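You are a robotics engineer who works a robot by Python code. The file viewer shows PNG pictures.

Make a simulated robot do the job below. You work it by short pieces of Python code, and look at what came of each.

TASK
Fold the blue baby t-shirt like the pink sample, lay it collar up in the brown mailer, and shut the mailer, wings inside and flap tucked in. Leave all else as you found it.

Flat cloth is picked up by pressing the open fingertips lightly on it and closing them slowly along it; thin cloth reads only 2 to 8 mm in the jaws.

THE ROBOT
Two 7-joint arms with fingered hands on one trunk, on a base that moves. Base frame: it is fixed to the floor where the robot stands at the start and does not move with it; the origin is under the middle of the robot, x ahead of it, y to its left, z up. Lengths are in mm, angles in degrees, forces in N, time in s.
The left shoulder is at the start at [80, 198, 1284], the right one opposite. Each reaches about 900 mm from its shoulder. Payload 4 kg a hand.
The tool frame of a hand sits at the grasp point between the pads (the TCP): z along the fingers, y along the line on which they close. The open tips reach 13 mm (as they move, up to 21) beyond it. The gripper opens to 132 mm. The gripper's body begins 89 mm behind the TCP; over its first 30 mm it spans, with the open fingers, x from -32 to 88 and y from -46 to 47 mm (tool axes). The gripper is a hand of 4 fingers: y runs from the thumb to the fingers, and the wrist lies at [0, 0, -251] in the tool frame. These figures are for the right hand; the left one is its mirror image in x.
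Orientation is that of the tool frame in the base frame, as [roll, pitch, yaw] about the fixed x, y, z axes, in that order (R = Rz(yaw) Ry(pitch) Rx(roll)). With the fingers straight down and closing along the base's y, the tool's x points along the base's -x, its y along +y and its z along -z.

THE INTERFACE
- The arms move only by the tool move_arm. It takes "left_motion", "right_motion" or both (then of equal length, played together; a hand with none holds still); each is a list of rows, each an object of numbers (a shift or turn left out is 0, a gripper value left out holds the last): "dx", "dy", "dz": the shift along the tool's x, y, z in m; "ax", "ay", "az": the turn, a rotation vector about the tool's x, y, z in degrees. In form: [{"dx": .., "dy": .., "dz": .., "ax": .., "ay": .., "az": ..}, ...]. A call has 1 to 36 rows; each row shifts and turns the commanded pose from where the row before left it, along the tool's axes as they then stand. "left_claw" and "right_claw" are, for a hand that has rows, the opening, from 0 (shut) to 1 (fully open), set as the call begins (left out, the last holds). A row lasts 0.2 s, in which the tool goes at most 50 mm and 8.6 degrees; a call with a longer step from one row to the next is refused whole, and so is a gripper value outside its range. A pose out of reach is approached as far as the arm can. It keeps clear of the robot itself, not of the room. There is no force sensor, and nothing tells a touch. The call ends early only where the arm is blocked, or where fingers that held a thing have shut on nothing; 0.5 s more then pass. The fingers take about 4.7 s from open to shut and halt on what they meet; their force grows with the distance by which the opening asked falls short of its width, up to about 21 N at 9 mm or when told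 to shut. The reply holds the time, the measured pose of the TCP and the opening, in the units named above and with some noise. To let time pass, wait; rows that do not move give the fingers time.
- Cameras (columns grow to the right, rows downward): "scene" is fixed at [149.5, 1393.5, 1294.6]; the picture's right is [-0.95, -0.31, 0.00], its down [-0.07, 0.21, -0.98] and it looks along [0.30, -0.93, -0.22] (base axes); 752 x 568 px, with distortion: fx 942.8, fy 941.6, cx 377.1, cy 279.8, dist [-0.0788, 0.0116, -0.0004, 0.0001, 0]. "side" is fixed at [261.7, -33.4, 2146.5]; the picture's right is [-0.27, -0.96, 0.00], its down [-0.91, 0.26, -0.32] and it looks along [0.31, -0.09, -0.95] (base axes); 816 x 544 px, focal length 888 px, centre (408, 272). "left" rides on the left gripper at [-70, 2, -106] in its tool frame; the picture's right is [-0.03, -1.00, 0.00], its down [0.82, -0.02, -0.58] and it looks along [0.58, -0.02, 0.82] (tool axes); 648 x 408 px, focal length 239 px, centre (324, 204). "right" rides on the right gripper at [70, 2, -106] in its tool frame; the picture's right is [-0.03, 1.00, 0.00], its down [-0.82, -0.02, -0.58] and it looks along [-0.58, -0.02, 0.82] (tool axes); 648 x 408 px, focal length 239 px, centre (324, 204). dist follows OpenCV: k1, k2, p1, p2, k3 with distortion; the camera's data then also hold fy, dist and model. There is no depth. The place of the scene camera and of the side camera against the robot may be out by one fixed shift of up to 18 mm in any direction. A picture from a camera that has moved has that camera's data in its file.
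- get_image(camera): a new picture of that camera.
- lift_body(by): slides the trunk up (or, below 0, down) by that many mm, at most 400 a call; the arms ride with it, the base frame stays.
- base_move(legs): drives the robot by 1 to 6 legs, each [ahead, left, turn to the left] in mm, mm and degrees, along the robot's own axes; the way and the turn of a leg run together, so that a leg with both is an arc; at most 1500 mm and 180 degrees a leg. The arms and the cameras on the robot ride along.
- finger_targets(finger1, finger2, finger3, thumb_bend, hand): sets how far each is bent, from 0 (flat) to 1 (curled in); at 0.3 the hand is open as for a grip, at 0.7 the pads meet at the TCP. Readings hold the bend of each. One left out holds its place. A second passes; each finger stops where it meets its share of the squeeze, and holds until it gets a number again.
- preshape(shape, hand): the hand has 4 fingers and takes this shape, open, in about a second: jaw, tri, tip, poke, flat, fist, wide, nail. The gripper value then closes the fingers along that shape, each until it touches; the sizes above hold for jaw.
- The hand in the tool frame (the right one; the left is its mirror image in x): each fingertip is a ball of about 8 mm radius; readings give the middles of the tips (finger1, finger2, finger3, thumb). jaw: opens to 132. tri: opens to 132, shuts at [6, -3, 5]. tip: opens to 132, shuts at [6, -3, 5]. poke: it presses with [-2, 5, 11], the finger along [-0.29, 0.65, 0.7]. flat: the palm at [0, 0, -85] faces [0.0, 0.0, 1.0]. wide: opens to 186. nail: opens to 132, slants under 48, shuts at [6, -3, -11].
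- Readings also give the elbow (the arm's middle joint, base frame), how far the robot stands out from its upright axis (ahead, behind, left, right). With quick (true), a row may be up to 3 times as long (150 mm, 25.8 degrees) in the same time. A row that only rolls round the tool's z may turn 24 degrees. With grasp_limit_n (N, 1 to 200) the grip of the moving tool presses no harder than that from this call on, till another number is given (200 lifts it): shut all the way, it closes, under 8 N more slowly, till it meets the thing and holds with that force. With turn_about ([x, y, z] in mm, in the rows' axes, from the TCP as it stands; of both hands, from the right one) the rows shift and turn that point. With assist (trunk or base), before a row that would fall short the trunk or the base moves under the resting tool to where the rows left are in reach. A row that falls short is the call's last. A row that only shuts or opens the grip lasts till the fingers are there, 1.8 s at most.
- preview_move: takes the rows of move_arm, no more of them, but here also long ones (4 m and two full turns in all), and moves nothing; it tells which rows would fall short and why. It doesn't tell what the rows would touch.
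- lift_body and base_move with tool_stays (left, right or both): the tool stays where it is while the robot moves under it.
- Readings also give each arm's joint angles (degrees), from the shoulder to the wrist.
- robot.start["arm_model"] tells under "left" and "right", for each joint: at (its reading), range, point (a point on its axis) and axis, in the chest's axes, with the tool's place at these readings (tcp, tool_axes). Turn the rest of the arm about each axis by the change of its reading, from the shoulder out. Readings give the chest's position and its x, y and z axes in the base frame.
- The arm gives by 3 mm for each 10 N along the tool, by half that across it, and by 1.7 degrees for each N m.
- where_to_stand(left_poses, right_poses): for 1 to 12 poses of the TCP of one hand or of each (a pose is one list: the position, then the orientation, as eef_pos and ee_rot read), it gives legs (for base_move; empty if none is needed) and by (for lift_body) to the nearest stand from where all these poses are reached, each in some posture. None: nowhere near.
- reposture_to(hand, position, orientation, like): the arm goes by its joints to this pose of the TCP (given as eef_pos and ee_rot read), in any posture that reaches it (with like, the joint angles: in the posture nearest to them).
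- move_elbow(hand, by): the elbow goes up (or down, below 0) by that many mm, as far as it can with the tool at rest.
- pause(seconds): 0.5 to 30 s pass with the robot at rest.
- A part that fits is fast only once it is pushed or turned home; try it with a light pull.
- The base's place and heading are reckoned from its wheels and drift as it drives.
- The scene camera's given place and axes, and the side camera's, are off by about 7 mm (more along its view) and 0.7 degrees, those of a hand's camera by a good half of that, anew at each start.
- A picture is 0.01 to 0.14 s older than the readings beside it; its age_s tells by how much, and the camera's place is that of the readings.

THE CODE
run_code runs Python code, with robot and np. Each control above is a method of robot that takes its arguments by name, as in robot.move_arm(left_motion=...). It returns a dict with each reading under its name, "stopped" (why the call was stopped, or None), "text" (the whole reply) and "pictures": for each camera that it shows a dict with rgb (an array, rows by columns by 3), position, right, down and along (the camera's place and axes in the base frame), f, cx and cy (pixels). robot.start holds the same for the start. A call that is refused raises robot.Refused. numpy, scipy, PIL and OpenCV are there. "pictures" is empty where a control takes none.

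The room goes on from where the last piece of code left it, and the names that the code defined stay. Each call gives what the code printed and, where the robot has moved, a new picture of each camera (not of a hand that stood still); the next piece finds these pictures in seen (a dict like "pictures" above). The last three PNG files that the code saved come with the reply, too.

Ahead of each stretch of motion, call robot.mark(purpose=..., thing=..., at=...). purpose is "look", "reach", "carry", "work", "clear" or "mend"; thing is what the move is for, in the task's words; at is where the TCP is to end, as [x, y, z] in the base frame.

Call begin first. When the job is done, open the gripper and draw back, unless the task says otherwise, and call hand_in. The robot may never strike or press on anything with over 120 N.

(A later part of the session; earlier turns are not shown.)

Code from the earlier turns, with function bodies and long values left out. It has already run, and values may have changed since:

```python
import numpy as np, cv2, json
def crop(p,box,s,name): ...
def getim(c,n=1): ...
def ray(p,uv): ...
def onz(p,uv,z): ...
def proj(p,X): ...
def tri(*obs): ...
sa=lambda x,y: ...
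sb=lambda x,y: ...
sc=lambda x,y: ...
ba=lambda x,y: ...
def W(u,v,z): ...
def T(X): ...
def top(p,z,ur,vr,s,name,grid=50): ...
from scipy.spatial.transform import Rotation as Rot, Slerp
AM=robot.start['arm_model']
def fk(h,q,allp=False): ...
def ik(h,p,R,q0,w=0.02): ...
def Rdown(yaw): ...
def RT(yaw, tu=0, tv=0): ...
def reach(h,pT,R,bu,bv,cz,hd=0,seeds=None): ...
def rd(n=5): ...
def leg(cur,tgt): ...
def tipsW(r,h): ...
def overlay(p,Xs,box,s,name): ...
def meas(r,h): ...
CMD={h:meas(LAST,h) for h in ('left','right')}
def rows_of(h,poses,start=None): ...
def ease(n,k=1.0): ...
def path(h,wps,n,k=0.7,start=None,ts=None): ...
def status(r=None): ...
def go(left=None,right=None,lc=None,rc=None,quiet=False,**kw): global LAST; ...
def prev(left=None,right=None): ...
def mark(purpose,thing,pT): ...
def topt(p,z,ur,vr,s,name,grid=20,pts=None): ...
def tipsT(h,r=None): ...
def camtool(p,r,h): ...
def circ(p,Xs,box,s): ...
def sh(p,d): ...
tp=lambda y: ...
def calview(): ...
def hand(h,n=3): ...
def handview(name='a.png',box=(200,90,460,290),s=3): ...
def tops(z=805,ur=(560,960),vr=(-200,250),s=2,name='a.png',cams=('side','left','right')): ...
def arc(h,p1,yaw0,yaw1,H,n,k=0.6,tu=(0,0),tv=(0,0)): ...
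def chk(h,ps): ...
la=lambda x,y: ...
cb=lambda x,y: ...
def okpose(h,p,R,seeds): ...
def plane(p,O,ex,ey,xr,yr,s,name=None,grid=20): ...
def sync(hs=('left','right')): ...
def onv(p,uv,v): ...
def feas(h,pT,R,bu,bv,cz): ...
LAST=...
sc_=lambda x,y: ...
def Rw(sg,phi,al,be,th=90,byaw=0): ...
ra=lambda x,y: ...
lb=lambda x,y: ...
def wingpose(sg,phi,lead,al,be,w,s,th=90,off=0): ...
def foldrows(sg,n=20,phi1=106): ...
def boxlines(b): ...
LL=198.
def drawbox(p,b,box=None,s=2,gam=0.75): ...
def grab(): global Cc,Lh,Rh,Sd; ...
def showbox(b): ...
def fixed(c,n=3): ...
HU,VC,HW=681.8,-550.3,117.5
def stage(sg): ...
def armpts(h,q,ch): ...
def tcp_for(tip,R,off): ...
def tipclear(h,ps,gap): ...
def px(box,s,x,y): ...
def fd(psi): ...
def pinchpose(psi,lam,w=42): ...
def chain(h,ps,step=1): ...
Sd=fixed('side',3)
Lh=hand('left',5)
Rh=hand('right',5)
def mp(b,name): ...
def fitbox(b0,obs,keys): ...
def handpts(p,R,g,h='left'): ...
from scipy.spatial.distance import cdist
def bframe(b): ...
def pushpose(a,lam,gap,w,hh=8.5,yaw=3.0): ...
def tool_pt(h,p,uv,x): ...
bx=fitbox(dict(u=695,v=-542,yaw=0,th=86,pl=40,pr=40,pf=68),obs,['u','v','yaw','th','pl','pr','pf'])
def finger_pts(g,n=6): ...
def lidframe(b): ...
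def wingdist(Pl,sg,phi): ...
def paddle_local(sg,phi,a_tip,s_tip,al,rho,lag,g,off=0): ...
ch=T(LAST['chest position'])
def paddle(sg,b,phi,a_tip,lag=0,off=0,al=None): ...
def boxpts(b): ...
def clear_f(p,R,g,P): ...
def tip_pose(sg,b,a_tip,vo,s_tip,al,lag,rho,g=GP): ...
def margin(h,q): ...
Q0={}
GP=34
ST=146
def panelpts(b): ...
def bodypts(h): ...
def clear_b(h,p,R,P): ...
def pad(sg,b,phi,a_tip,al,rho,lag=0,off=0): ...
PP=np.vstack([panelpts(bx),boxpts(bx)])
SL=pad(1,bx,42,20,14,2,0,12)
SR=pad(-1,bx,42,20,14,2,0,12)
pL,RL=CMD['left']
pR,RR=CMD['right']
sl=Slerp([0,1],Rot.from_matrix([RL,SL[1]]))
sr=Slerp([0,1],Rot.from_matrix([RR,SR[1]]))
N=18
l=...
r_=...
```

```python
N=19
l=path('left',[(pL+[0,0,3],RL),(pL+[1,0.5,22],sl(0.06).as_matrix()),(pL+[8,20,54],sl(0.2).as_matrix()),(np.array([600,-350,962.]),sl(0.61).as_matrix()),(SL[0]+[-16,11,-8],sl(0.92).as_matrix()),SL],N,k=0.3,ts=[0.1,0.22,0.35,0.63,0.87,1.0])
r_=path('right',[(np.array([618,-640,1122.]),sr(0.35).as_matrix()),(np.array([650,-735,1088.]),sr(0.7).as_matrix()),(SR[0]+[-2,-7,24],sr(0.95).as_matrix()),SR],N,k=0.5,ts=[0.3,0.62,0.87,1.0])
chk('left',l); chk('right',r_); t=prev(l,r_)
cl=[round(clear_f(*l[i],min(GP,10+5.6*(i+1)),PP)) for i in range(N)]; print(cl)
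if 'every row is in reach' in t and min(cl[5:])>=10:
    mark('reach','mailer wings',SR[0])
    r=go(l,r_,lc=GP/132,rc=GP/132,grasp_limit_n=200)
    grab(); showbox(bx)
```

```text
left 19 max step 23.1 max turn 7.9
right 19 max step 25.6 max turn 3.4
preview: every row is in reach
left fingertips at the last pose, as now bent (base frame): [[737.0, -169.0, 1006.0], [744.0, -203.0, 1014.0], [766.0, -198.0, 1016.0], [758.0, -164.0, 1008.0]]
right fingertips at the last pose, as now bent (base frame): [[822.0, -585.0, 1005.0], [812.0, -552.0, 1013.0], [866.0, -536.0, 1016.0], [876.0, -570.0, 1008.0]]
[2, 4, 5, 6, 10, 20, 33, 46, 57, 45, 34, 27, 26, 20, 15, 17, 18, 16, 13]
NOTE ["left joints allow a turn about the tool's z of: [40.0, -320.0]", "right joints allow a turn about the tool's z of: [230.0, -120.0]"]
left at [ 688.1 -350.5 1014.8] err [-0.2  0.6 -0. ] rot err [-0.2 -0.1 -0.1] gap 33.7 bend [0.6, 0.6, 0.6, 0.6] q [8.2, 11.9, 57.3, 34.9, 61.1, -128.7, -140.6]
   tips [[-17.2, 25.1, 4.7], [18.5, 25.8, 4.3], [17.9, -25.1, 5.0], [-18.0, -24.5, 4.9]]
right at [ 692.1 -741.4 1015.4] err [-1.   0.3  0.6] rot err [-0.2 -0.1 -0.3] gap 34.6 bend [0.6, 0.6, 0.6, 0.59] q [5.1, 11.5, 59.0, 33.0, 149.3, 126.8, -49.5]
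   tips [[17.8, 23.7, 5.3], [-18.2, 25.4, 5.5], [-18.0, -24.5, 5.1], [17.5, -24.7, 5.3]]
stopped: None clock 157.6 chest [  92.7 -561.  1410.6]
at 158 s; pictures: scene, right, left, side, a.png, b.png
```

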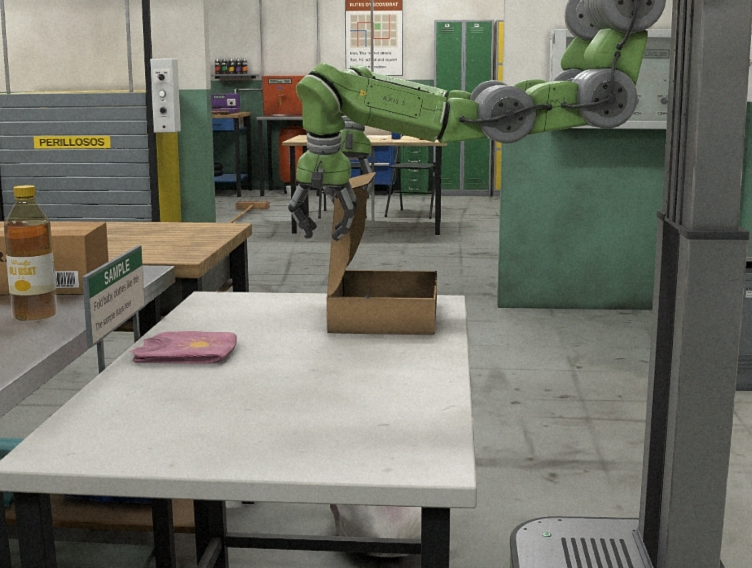

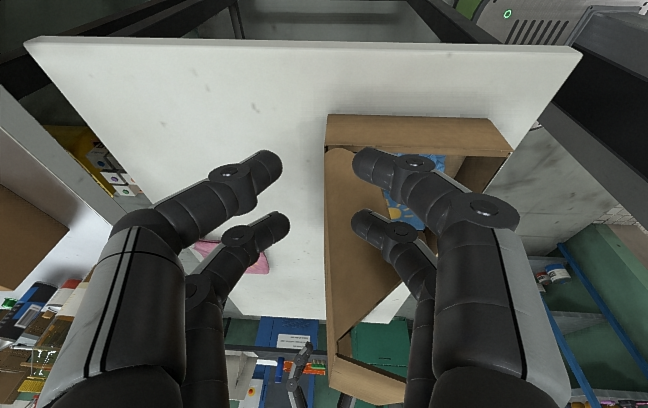

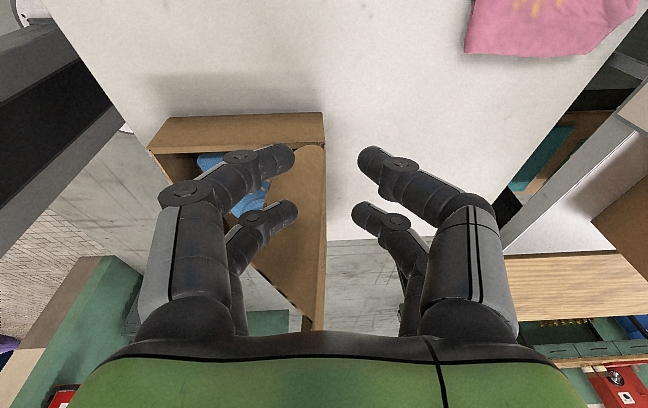

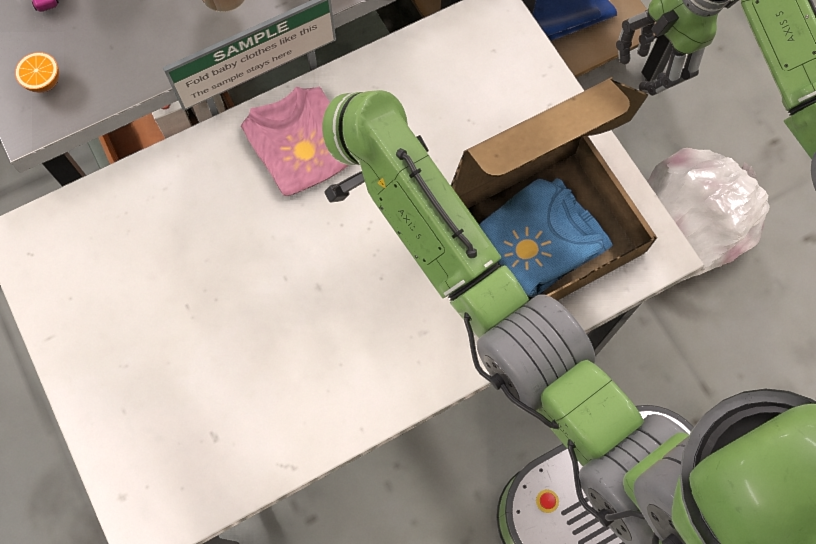

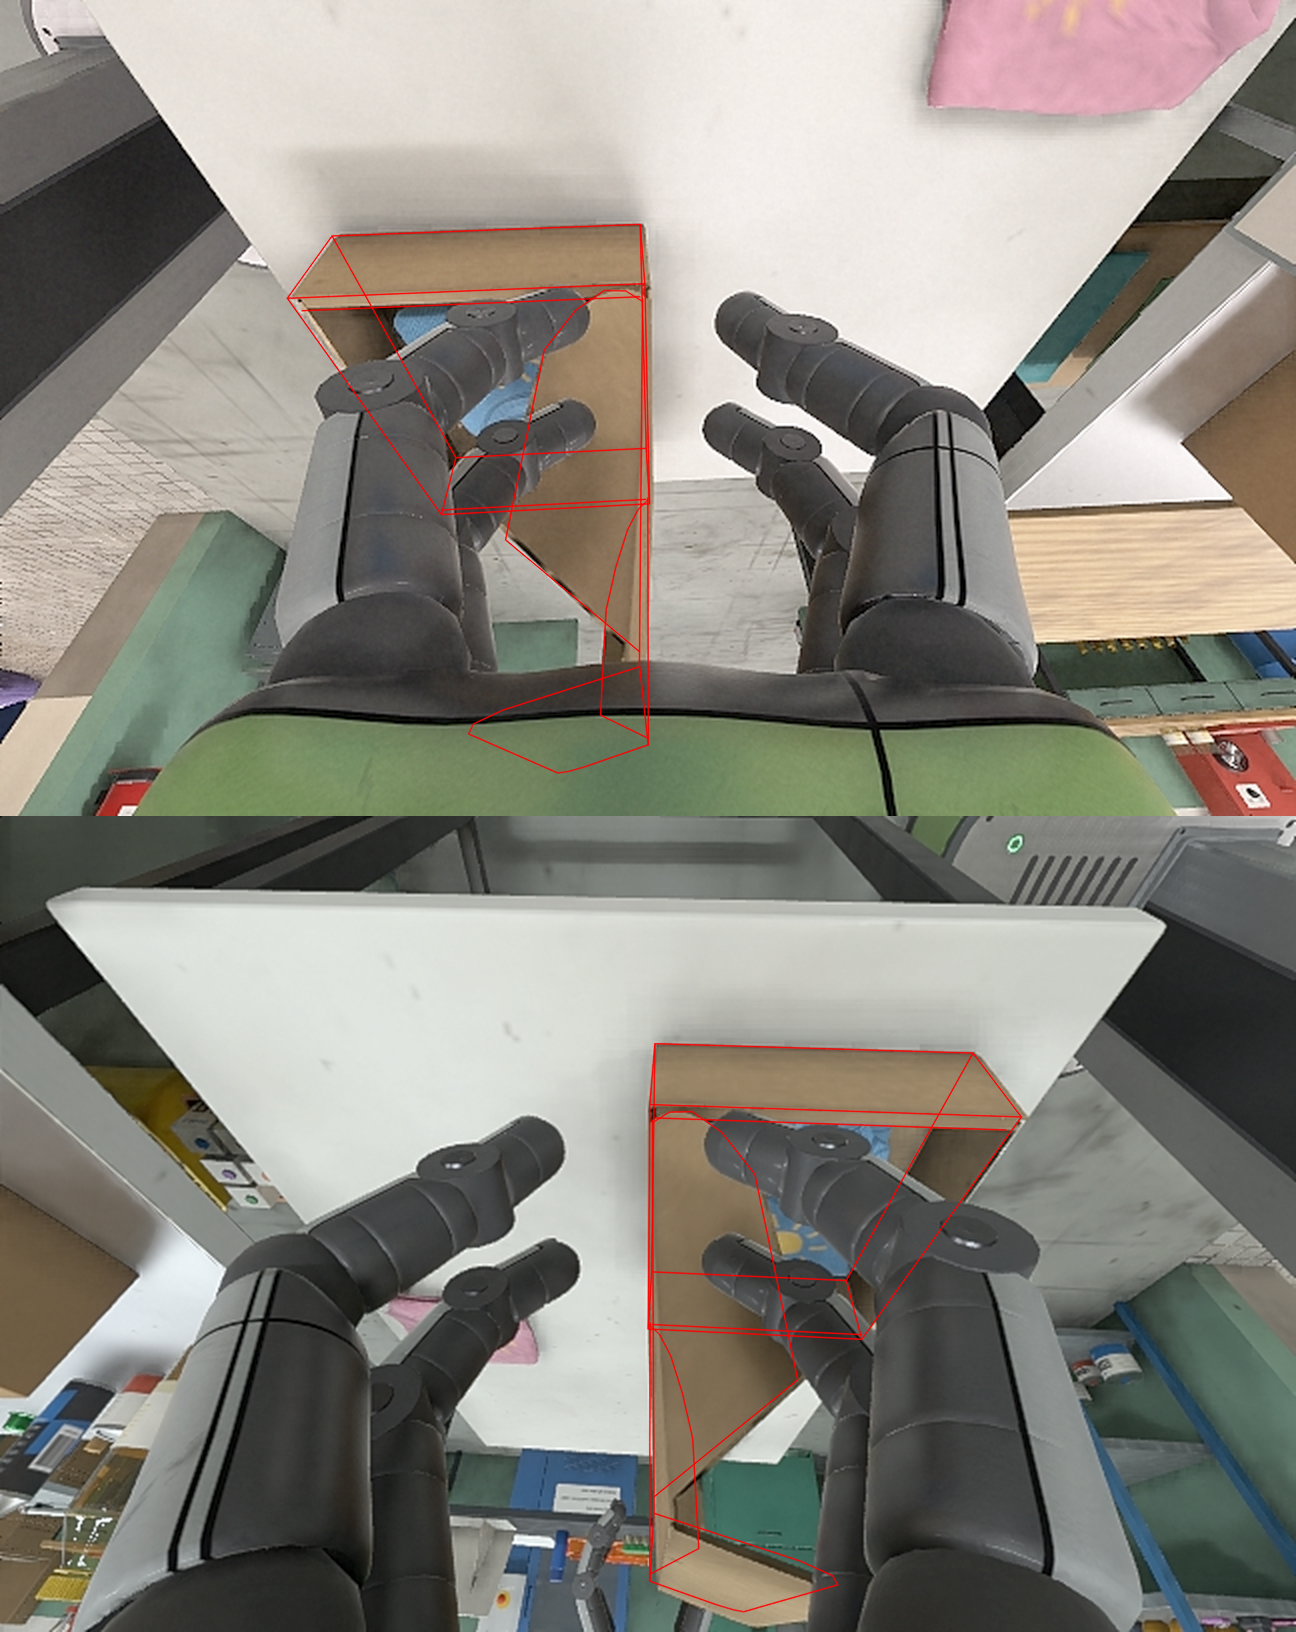

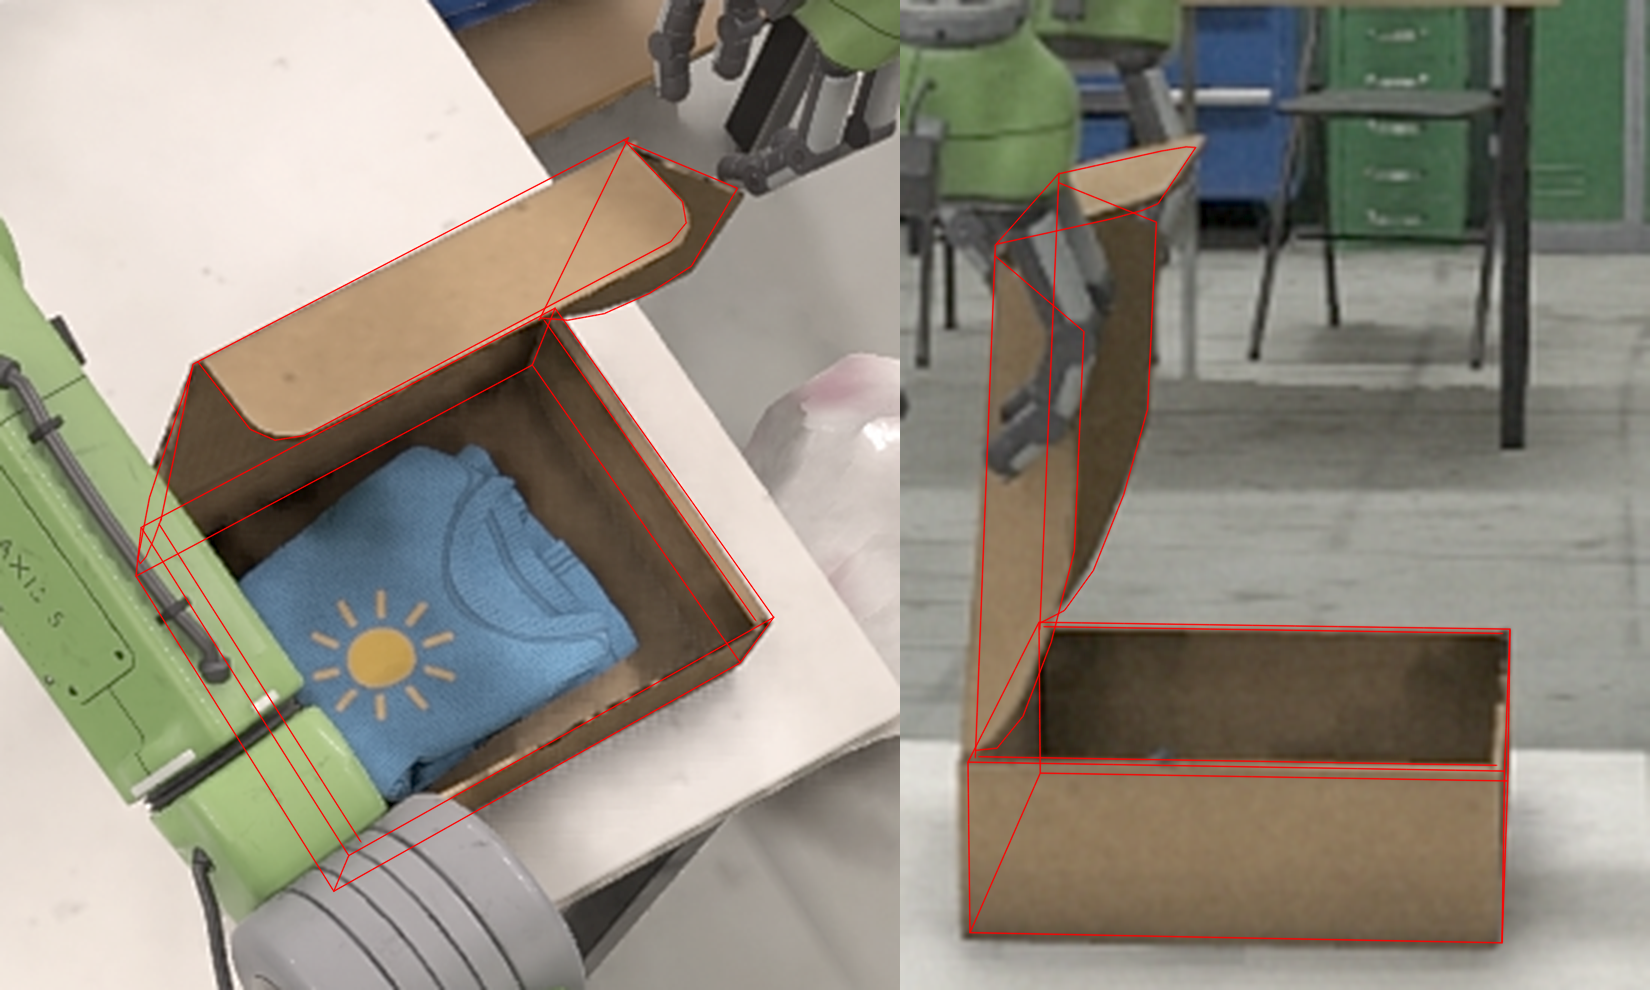

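```python
bx=dict(bx,u=693,v=-546.4,yaw=0.2,th=87.0,pl=42,pr=42,pf=72)
phs=[42,42,47,55,64,73,82,89,94.5,98]; offs=[7,1,0,0,0,0,0,0,0,0]
l=[];r_=[]
for ph,o in zip(phs,offs):
    a=float(np.interp(ph,[42,50,60,70,80,98],[21,26.5,32.3,36.3,38,38])); rho=float(np.interp(ph,[42,65,98],[2,2,-7]))
    l.append(pad(1,bx,ph,a,14,rho,0,o)); r_.append(pad(-1,bx,ph,a,14,rho,0,o)); print(ph,l[-1][0],r_[-1][0],paddle_local(1,ph,a,ST,14,rho,0,GP)[2])
chk('left',l); chk('right',r_); t=prev(l,r_)
if 'every row is in reach' in t:
    mark('work','mailer wings',r_[-1][0])
    r=go(l,r_)
    grab(); bx=dict(bx,pl=98,pr=98); showbox(bx)
```

```text
42 [ 689.3 -355.8 1014.8] [ 690.6 -737.  1014.8] (np.float64(165.75), np.int64(5), np.float64(62.9))
42 [ 689.3 -361.8 1014.8] [ 690.6 -731.  1014.8] (np.float64(165.75), np.int64(5), np.float64(62.9))
47 [ 685.9 -366.4 1014.6] [ 687.1 -726.5 1014.6] (np.float64(162.25), np.int64(5), np.float64(62.0))
55 [ 680.9 -372.6 1014.3] [ 682.1 -720.3 1014.3] (np.float64(156.0), np.int64(5), np.float64(60.6))
64 [ 676.5 -380.6 1014.1] [ 677.6 -712.3 1014.1] (np.float64(148.0), np.int64(5), np.float64(58.8))
73 [ 672.9 -387.7 1013.7] [ 674.  -705.2 1013.7] (np.float64(140.0), np.int64(5), np.float64(56.8))
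82 [ 671.  -394.5 1013.3] [ 672.  -698.5 1013.3] (np.float64(132.25), np.int64(0), np.float64(39.7))
89 [ 670.4 -398.4 1013.1] [ 671.4 -694.5 1013.1] (np.float64(127.5), np.int64(0), np.float64(38.2))
94.5 [ 669.8 -401.6 1012.9] [ 670.9 -691.4 1012.9] (np.float64(123.75), np.int64(0), np.float64(37.4))
98 [ 669.5 -403.5 1012.8] [ 670.5 -689.5 1012.8] (np.float64(121.5), np.int64(0), np.float64(37.1))
left 10 max step 9.2 max turn 2.5
right 10 max step 9.2 max turn 2.5
preview: every row is in reach
left fingertips at the last pose, as now bent (base frame): [[715.0, -231.0, 1004.0], [727.0, -264.0, 1013.0], [774.0, -247.0, 1014.0], [762.0, -214.0, 1005.0]]
right fingertips at the last pose, as now bent (base frame): [[789.0, -535.0, 1004.0], [783.0, -501.0, 1012.0], [833.0, -495.0, 1014.0], [837.0, -529.0, 1005.0]]
NOTE ["left joints allow a turn about the tool's z of: [60.0, -310.0]", "right joints allow a turn about the tool's z of: [220.0, -140.0]"]
left at [ 669.1 -403.  1014. ] err [-0.4  0.4  1.2] rot err [-0.3  0.  -0.1] gap 33.7 bend [0.6, 0.6, 0.6, 0.6] q [2.4, 4.1, 64.2, 36.8, 60.3, -127.8, -126.8]
   tips [[-17.2, 25.1, 4.7], [18.5, 25.8, 4.3], [17.9, -25.1, 5.0], [-18.0, -24.5, 4.9]]
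right at [ 669.9 -688.3 1013.9] err [-0.6  1.2  1.1] rot err [-0.1 -0.2  0. ] gap 35.3 bend [0.6, 0.6, 0.6, 0.59] q [-0.9, 4.4, 61.7, 40.2, 148.3, 128.3, -34.9]
   tips [[17.8, 23.7, 5.3], [-18.0, 25.7, 4.3], [-18.0, -24.5, 5.1], [17.5, -24.7, 5.3]]
stopped: None clock 159.9 chest [  92.4 -560.9 1410.6]
at 160 s; pictures: scene, right, left, side, a.png, b.png
```

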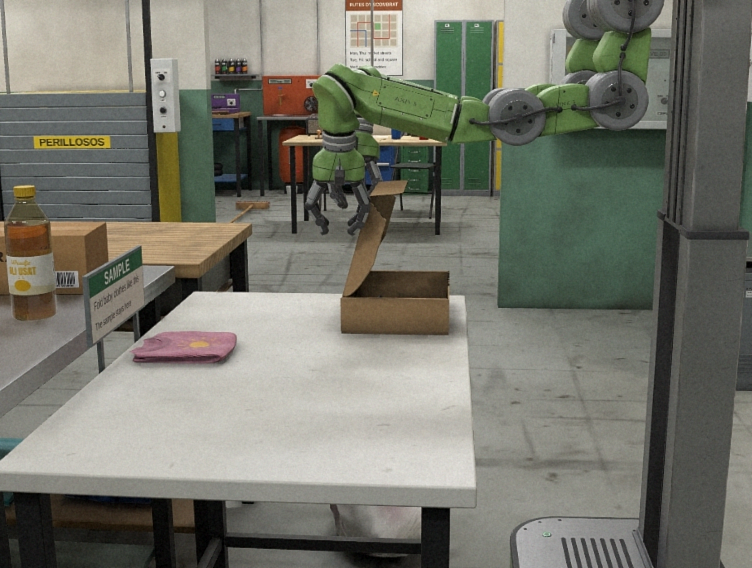

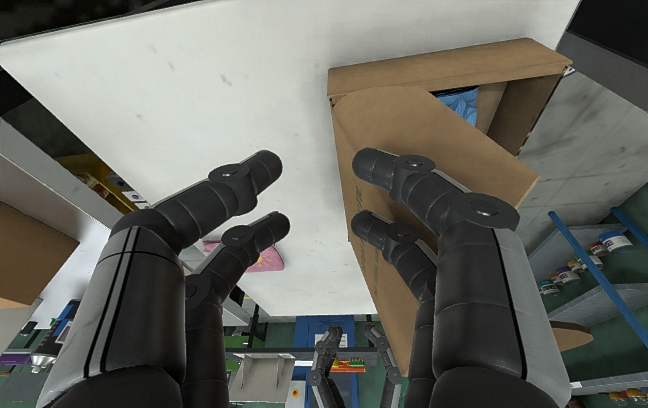

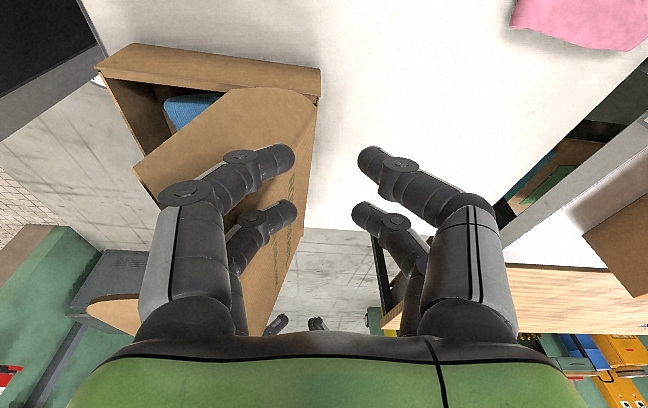

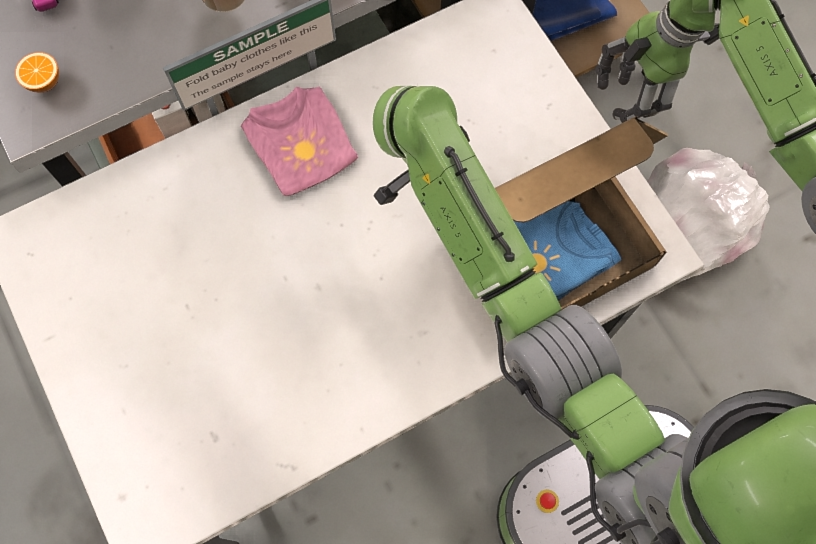

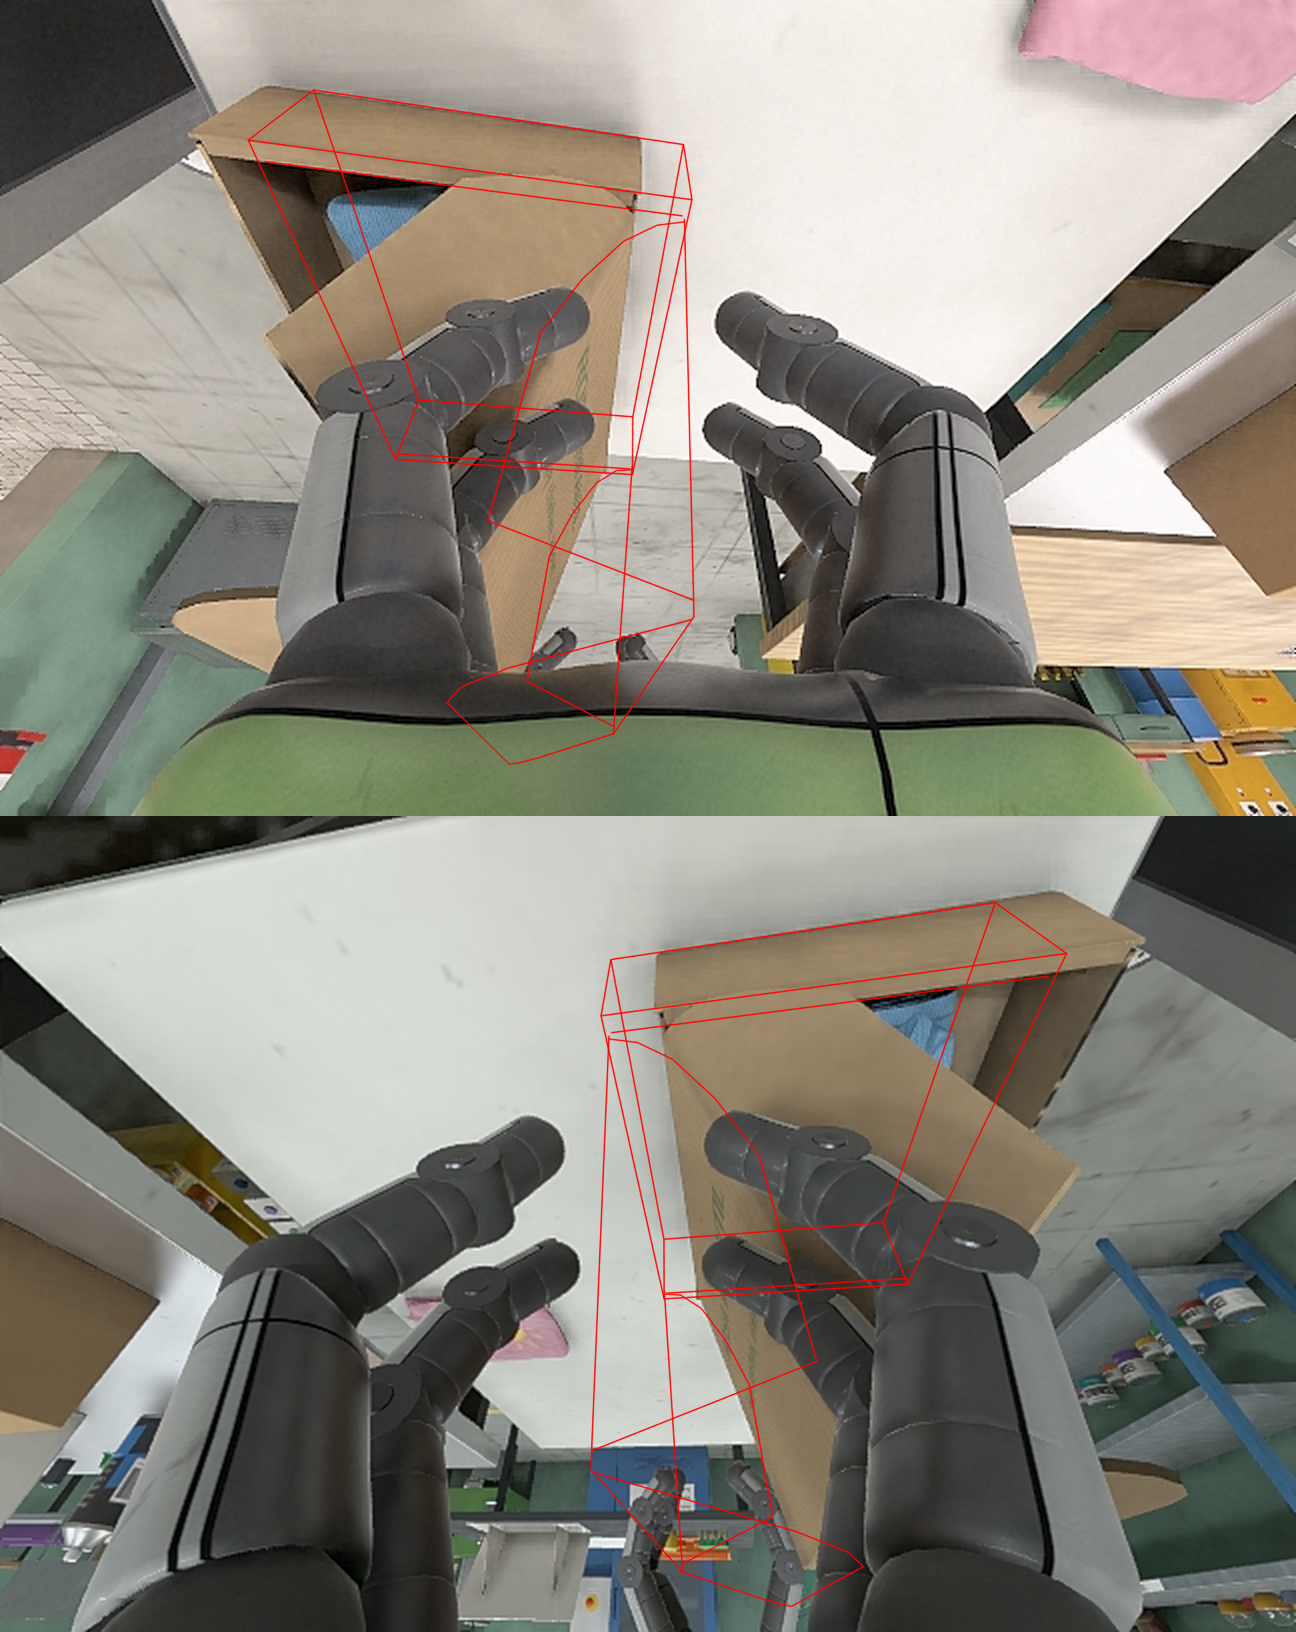

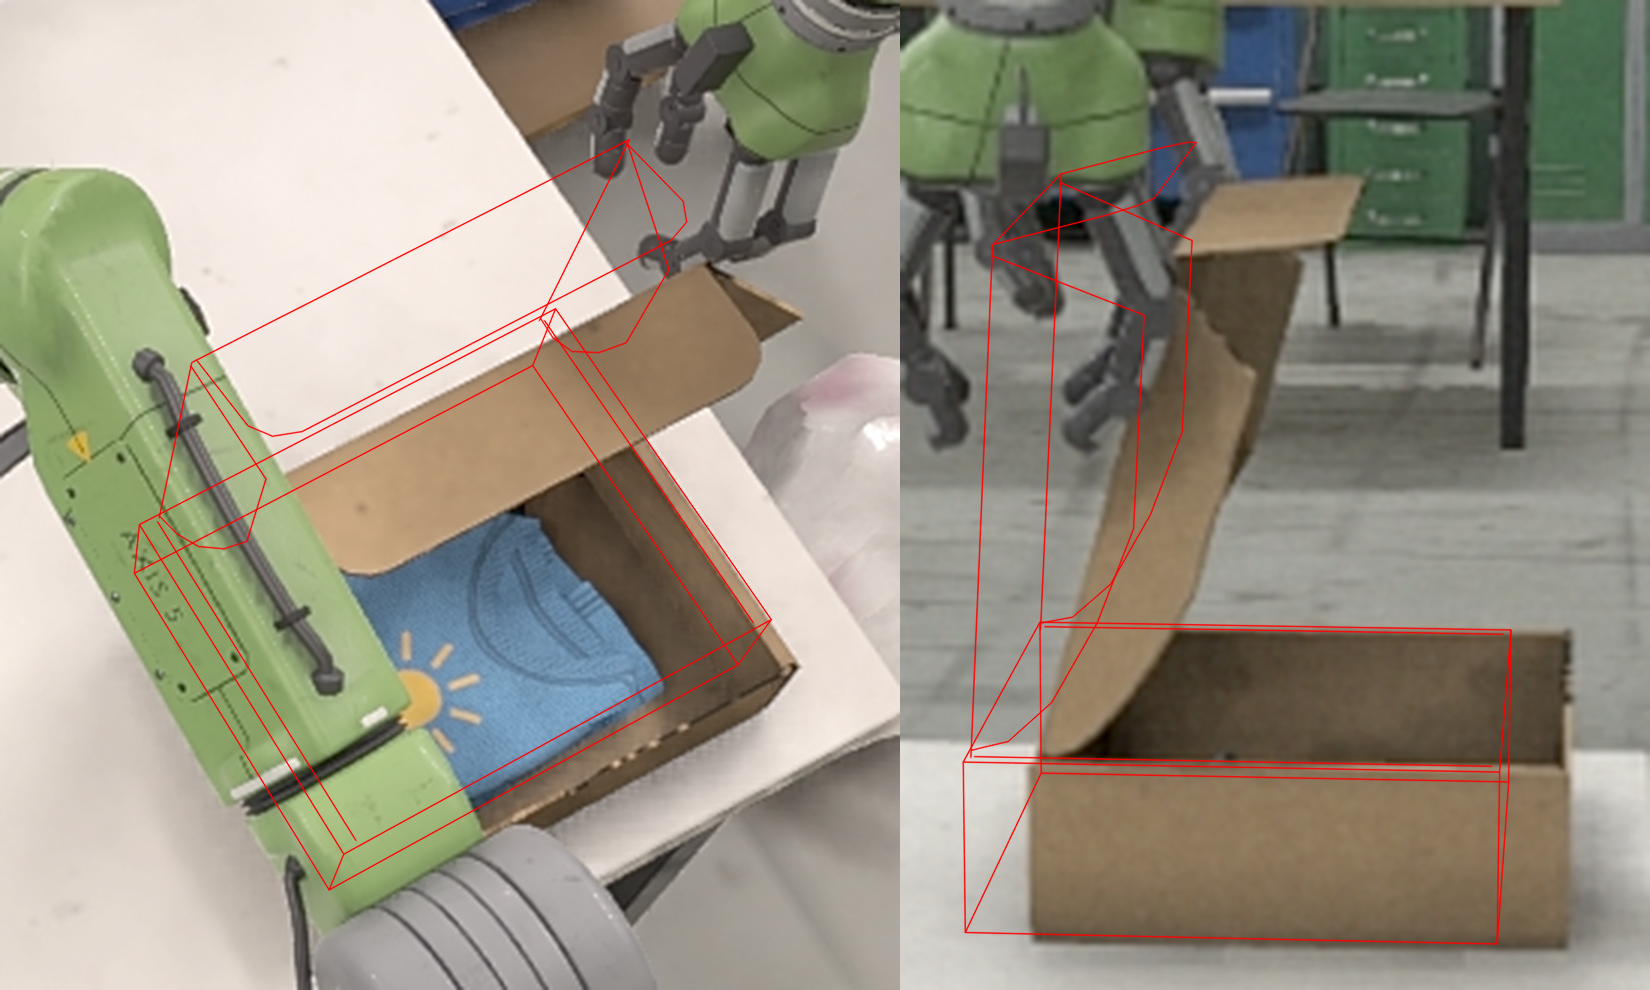

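```python
def p2(x,y,right=False): return (x/2-.5,(y-(816 if right else 0))/2-.5)
obs=[(Lh,('box',-202.5,128.5,801.5),p2(263,86)),(Lh,('box',1.5,128.5,801.5),p2(641,137)),(Lh,('box',-202.5,128.5,869),p2(187,135)),(Lh,('wing',1,58,174),p2(265,335)),(Lh,('wing',1,58,92),p2(462,178)),
(Lh,[('lid',-HW,0),('lid',-HW,LL)],p2(580,520)),
(Rh,('box',-202.5,-128.5,801.5),p2(1061,892,1)),(Rh,('box',1.5,-128.5,801.5),p2(657,954,1)),(Rh,('box',-202.5,-128.5,869),p2(1146,941,1)),(Rh,('wing',-1,58,174),p2(1080,1168,1)),(Rh,('wing',-1,58,92),p2(850,993,1)),
(Rh,[('lid',HW,0),('lid',HW,LL)],p2(750,1425,1)),
(Sd,('lid',-HW,LL),(400+710/3-.5,30+263/3-.5)),(Sd,('wing',-1,58,174),(400+803/3-.5,30+317/3-.5)),(Sd,[('flap',97,61),('flap',-97,61)],(400+560/3-.5,30+484/3-.5))]
bx=fitbox(dict(u=666,v=-546,yaw=0,th=73,pl=42,pr=42,pf=72),obs,['u','v','yaw','th','pl','pr','pf'])
showbox(bx)
PP=np.vstack([panelpts(bx),boxpts(bx)])
print('clear now',[clear_f(*CMD[h],34,PP) for h in('left','right')])
```

```text
{'u': 666.3, 'v': -547.0, 'yaw': 0.4, 'th': 74.3, 'pl': 37.7, 'pr': 43.7, 'pf': 66.9} res [-1.1 -0.4 -1.4  1.1 -1.6 -0.1 -0.3  0.6  0.9  0.1 -0.7 -4.6  0.1 -0.2 -0.8 -4.6  0.3 -0.1 -0.8  0.8  1.6  0.2  0.6  0.2  1.3 -1.4 -0. ]
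clear now [np.float64(1.136350353666705), np.float64(0.45121090494347094)]
at 160 s; pictures: a.png, b.png
```

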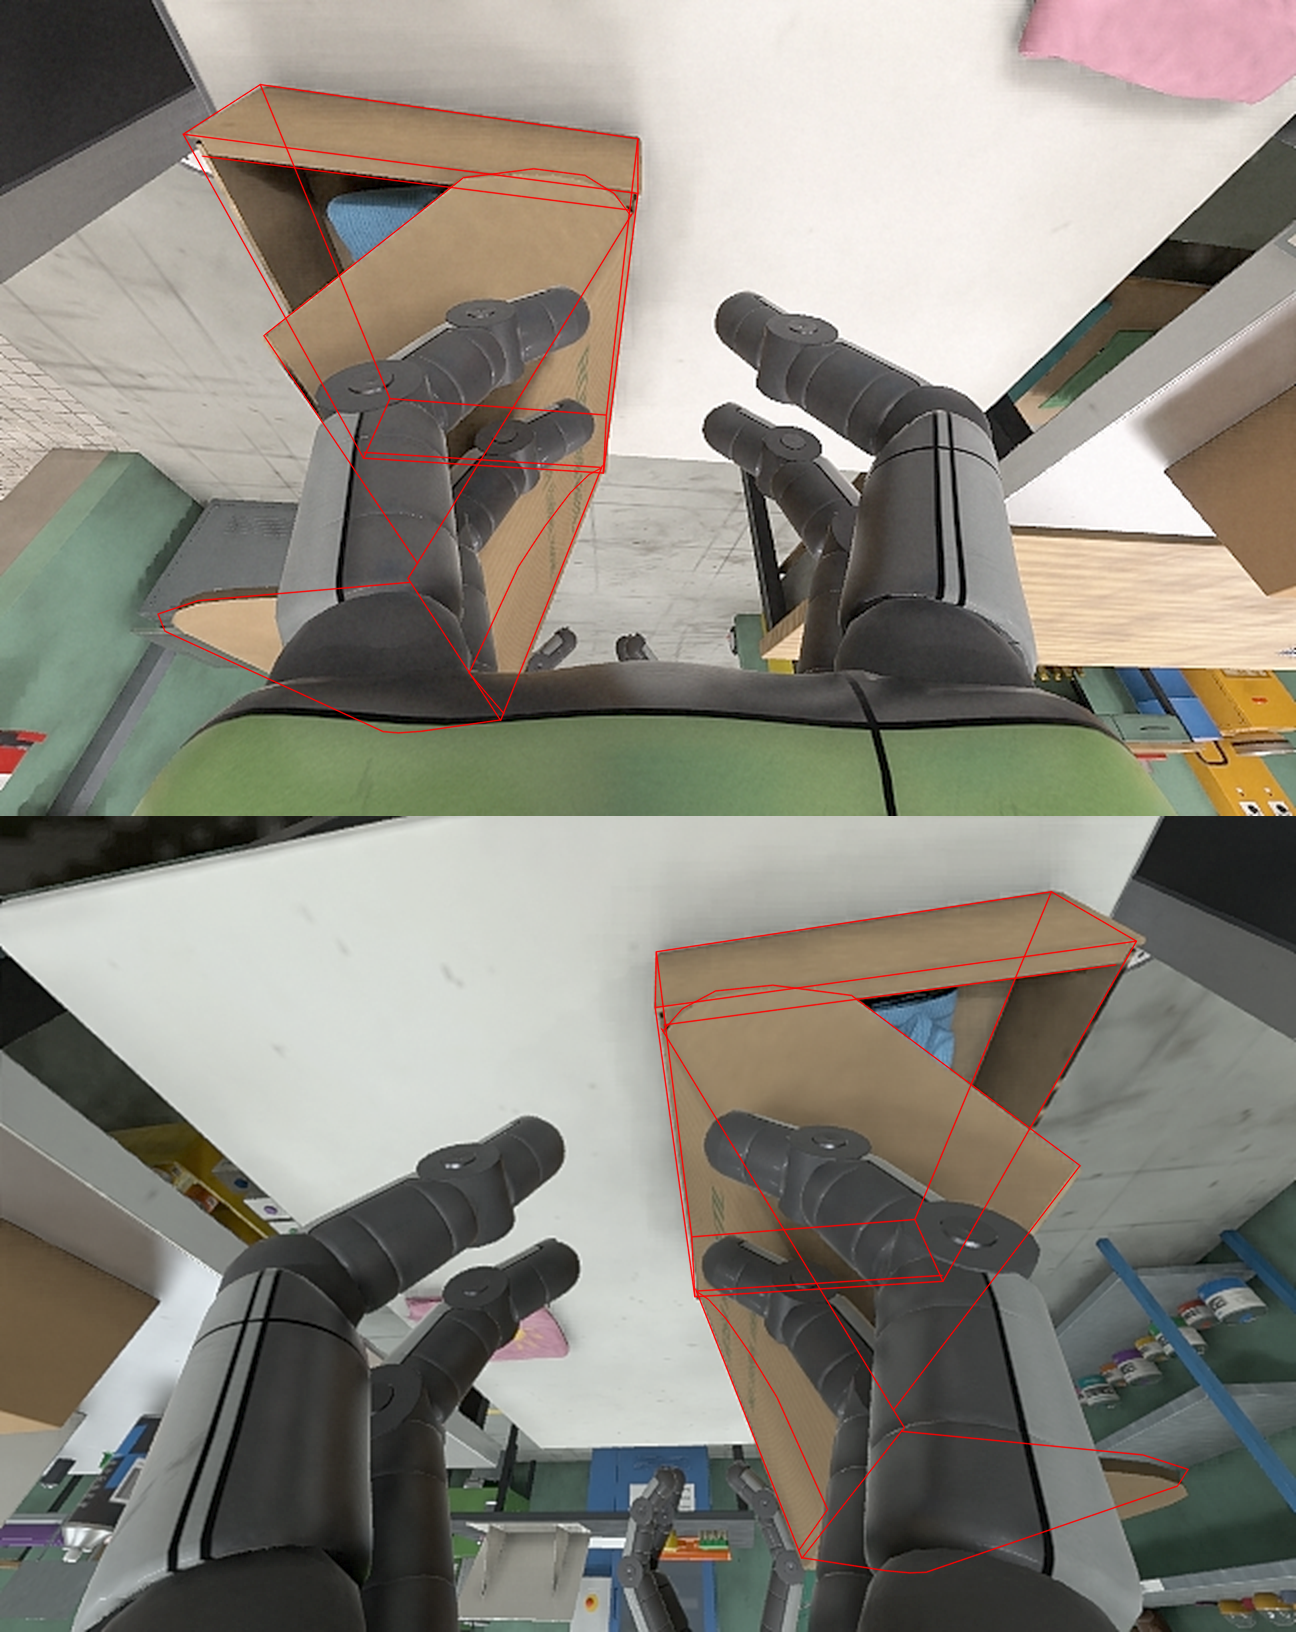

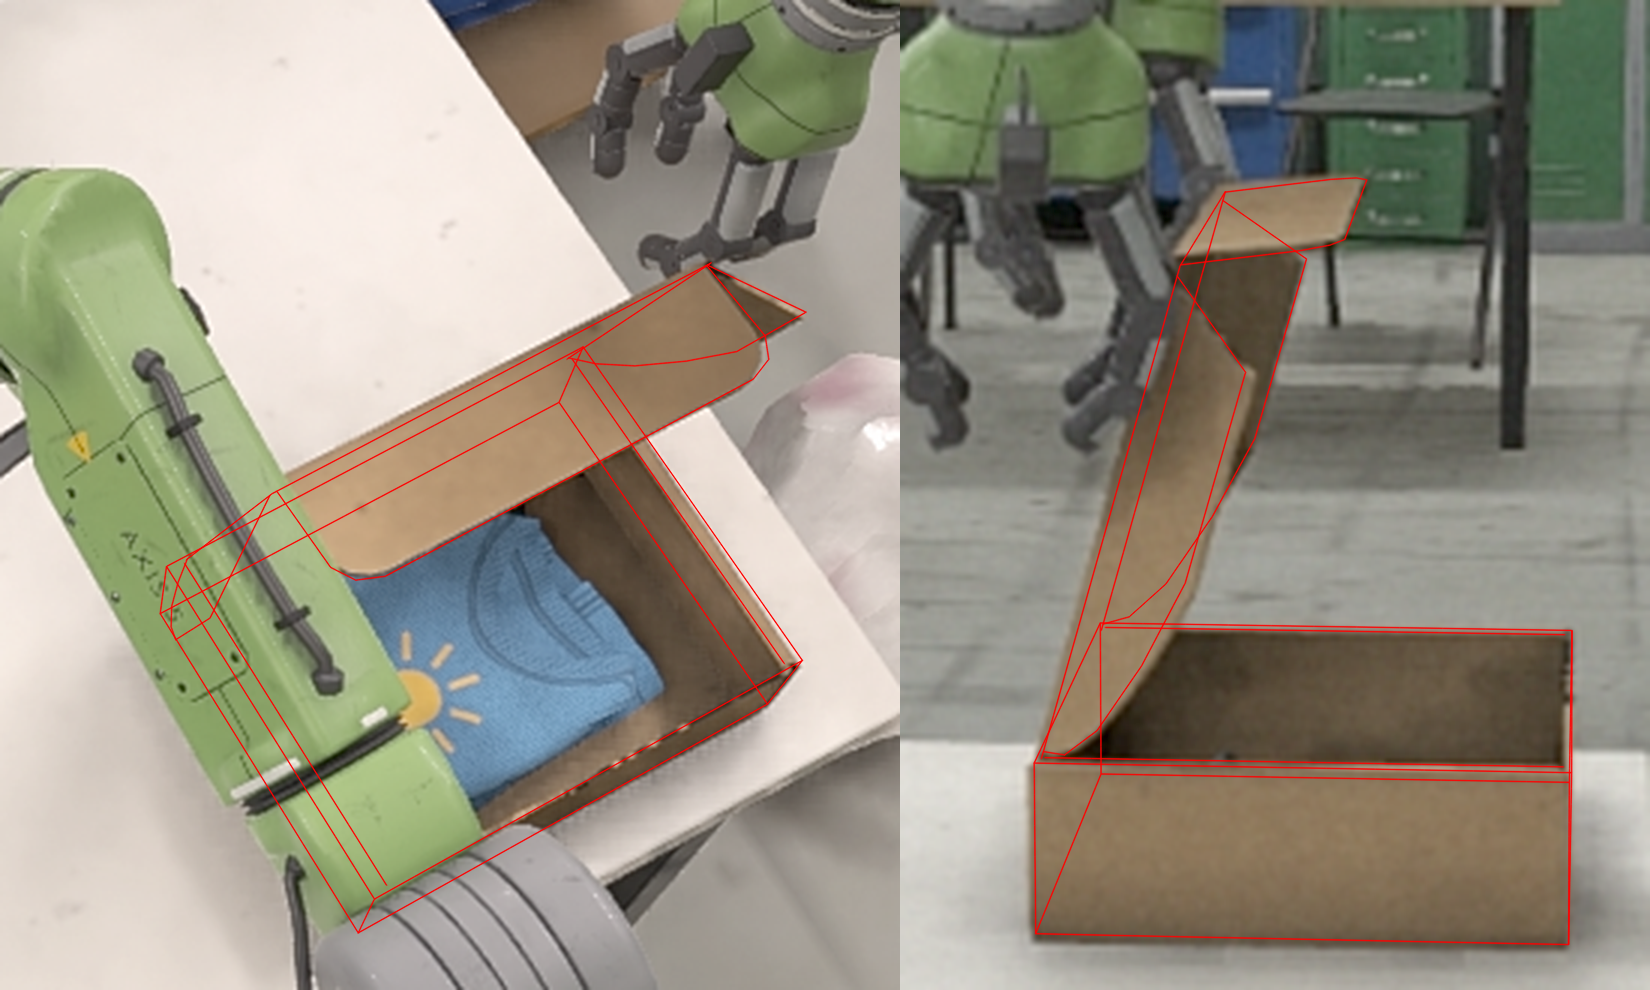

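```python
def vpose(sg,b,phi,wr,s_tip,pitch,al=7,rho=-4,off=0,da=0):
    """closed hand; rear inner tip on the wing's outer face at wr; pitch = hand's forward lean from upright"""
    lag=90-b['th']-pitch; f=np.radians(phi)
    R=Rot.from_euler('y',lag,degrees=True).as_matrix()@Rw(sg,0,al,0)@Rot.from_euler('z',rho*sg,degrees=True).as_matrix()
    tip=np.array([-(wr*np.sin(f)-9.4*np.cos(f))-da,sg*(HW+wr*np.cos(f)+9.4*np.sin(f)+off),s_tip])
    p=tip-R@np.array([18*sg,-6.3,5]); O_,M_=lidframe(b); return O_+M_@p,M_@R
bs_=dict(bx,th=79,pl=42,pr=42)
SL=vpose(1,bs_,42,57.5,157,-5,off=14); SR=vpose(-1,bs_,42,57.5,157,-5,off=14); print(SL[0],SR[0])
rows={}
for h,sg,S in(('left',1,SL),('right',-1,SR)):
    p0,R0_=CMD[h]; sl=Slerp([0,1],Rot.from_matrix([R0_,S[1]]))
    rows[h]=path(h,[(np.array([p0[0]-5,S[0][1]-sg*20,p0[2]+2]),sl(0.35).as_matrix()),(np.array([p0[0]-32,S[0][1]+sg*3,S[0][2]]),sl(0.7).as_matrix()),S],10,k=0.55)
l,r_=rows['left'],rows['right']
for th in(74.3,80,86):
    P_=panelpts(dict(bx,th=th,pl=42,pr=42)); print(th,[round(clear_f(*l[i],max(-3,34-5.6*(i+1)),P_)) for i in range(10)])
chk('left',l); chk('right',r_); t=prev(l,r_)
# look ahead: the swing
ch=T(LAST['chest position'])
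for h,sg in(('left',1),('right',-1)):
    chain(h,[rows[h][-1]]+[vpose(sg,dict(bx,u=u_,th=th),95,50,157,pi) for u_,th,pi in((666,79,-5),(675,60,10),(683,45,21),(690,29,32))])
```

```text
[ 596.8 -349.  1019.6] [ 599.6 -746.  1019.6]
74.3 [8, 16, 24, 32, 36, 34, 28, 20, 15, 11]
80 [-5, 3, 11, 19, 23, 22, 17, 13, 12, 13]
86 [-6, -7, -2, 6, 11, 14, 14, 14, 14, 13]
left 10 max step 15.5 max turn 1.4
right 10 max step 15.3 max turn 1.5
preview: every row is in reach
left fingertips at the last pose, as now bent (base frame): [[631.0, -193.0, 1015.0], [643.0, -227.0, 1020.0], [690.0, -212.0, 1015.0], [679.0, -178.0, 1011.0]]
right fingertips at the last pose, as now bent (base frame): [[733.0, -609.0, 1015.0], [726.0, -574.0, 1021.0], [775.0, -565.0, 1015.0], [781.0, -601.0, 1011.0]]
0 [   5.8   -8.7   79.3   34.5   63.6 -143.5 -122.4] 0.0 elbow [ 315.8 -348.9 1223.1] wrist [ 618.3 -318.2 1267.8]
1 [  -1.7  -15.5   83.4   37.3   62.9 -141.7 -116.1] 0.0 elbow [ 295.7 -367.3 1219.2] wrist [ 599.6 -376.4 1264.1]
2 [  -2.4  -37.9   75.3   70.4   47.7 -120.4 -131.2] 0.0 elbow [ 198.9 -364.7 1166.7] wrist [ 500.3 -377.1 1225.5]
3 [  -3.   -47.2   64.2   85.2   35.4  -97.1 -144.2] 0.0 elbow [ 132.  -361.5 1146.6] wrist [ 437.7 -377.6 1175.7]
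4 [  -3.8  -51.    52.4   90.    24.7  -69.6 -156.1] 0.0 elbow [  81.5 -357.5 1138. ] wrist [ 387.  -378.  1109.5]
0 [  2.3  -8.6  81.   31.8 132.5 140.9 -50.9] 0.0 elbow [ 317.2 -764.4 1228.2] wrist [ 621.5 -776.4 1267.8]
1 [ -5.3 -14.   81.9  37.4 132.9 141.4 -43.4] 0.0 elbow [ 299.6 -746.7 1218.2] wrist [ 602.  -718.5 1264.1]
2 [ -6.8 -36.9  75.4  69.2 145.2 119.7 -29.7] 0.0 elbow [ 203.2 -754.9 1167.4] wrist [ 502.7 -719.3 1225.5]
3 [ -8.2 -46.7  65.2  83.5 155.   96.3 -18.6] 0.0 elbow [ 137.2 -763.6 1147.7] wrist [ 440.1 -719.8 1175.7]
4 [-10.  -49.8  52.2  89.4 163.   69.6  -8.2] 0.0 elbow [  87.9 -773.4 1135.9] wrist [ 389.4 -720.2 1109.5]
at 160 s; pictures: scene, side
```

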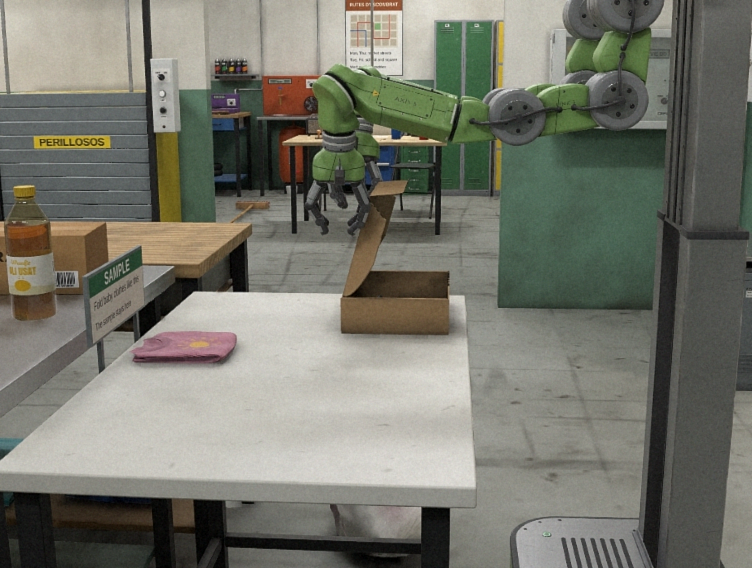

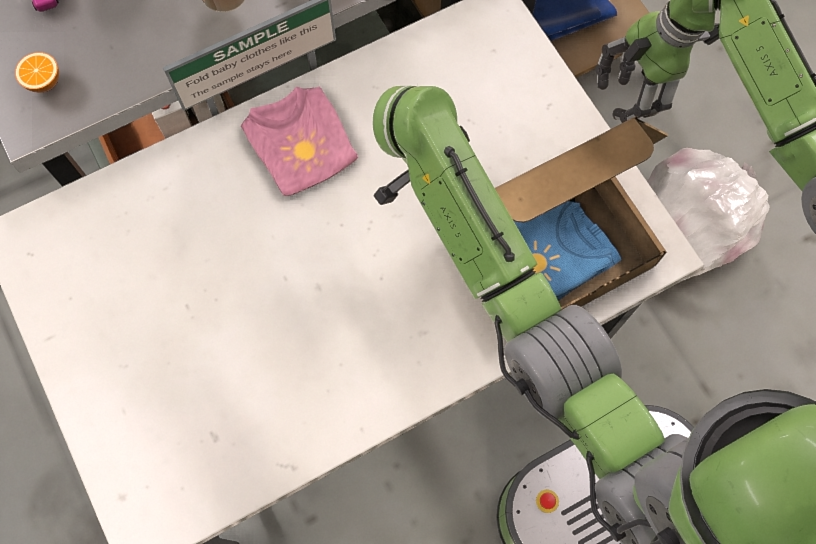

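```python
mark('mend','mailer wings',SR[0])
r=go(l,r_,lc=0.0,rc=0.0)
grab(); showbox(dict(bx,th=79,pl=42,pr=42,pf=70))
```

```text
NOTE ["left joints allow a turn about the tool's z of: [60.0, -300.0]", "right joints allow a turn about the tool's z of: [240.0, -130.0]"]
left at [ 596.9 -347.8 1020.4] err [0.1 1.1 0.8] rot err [-0.1 -0.1  0.2] gap 0.0 bend [0.7, 0.71, 0.71, 0.7] q [5.7, -8.5, 79.1, 35.0, 64.0, -143.9, -122.0]
   tips [[-18.0, 6.4, 5.2], [18.3, 6.3, 4.6], [17.9, -6.0, 5.5], [-18.0, -5.9, 5.1]]
right at [ 599.  -745.4 1020.3] err [-0.6  0.6  0.7] rot err [-0.  -0.1 -0.3] gap 0.0 bend [0.7, 0.7, 0.71, 0.7] q [2.5, -8.7, 79.3, 35.1, 130.8, 143.3, -52.3]
   tips [[18.1, 5.5, 5.7], [-18.5, 8.3, 5.2], [-17.2, -3.9, 6.5], [18.4, -5.8, 6.2]]
stopped: None clock 162.5 chest [  92.1 -560.9 1410.6]
at 163 s; pictures: scene, right, left, side, a.png, b.png
```

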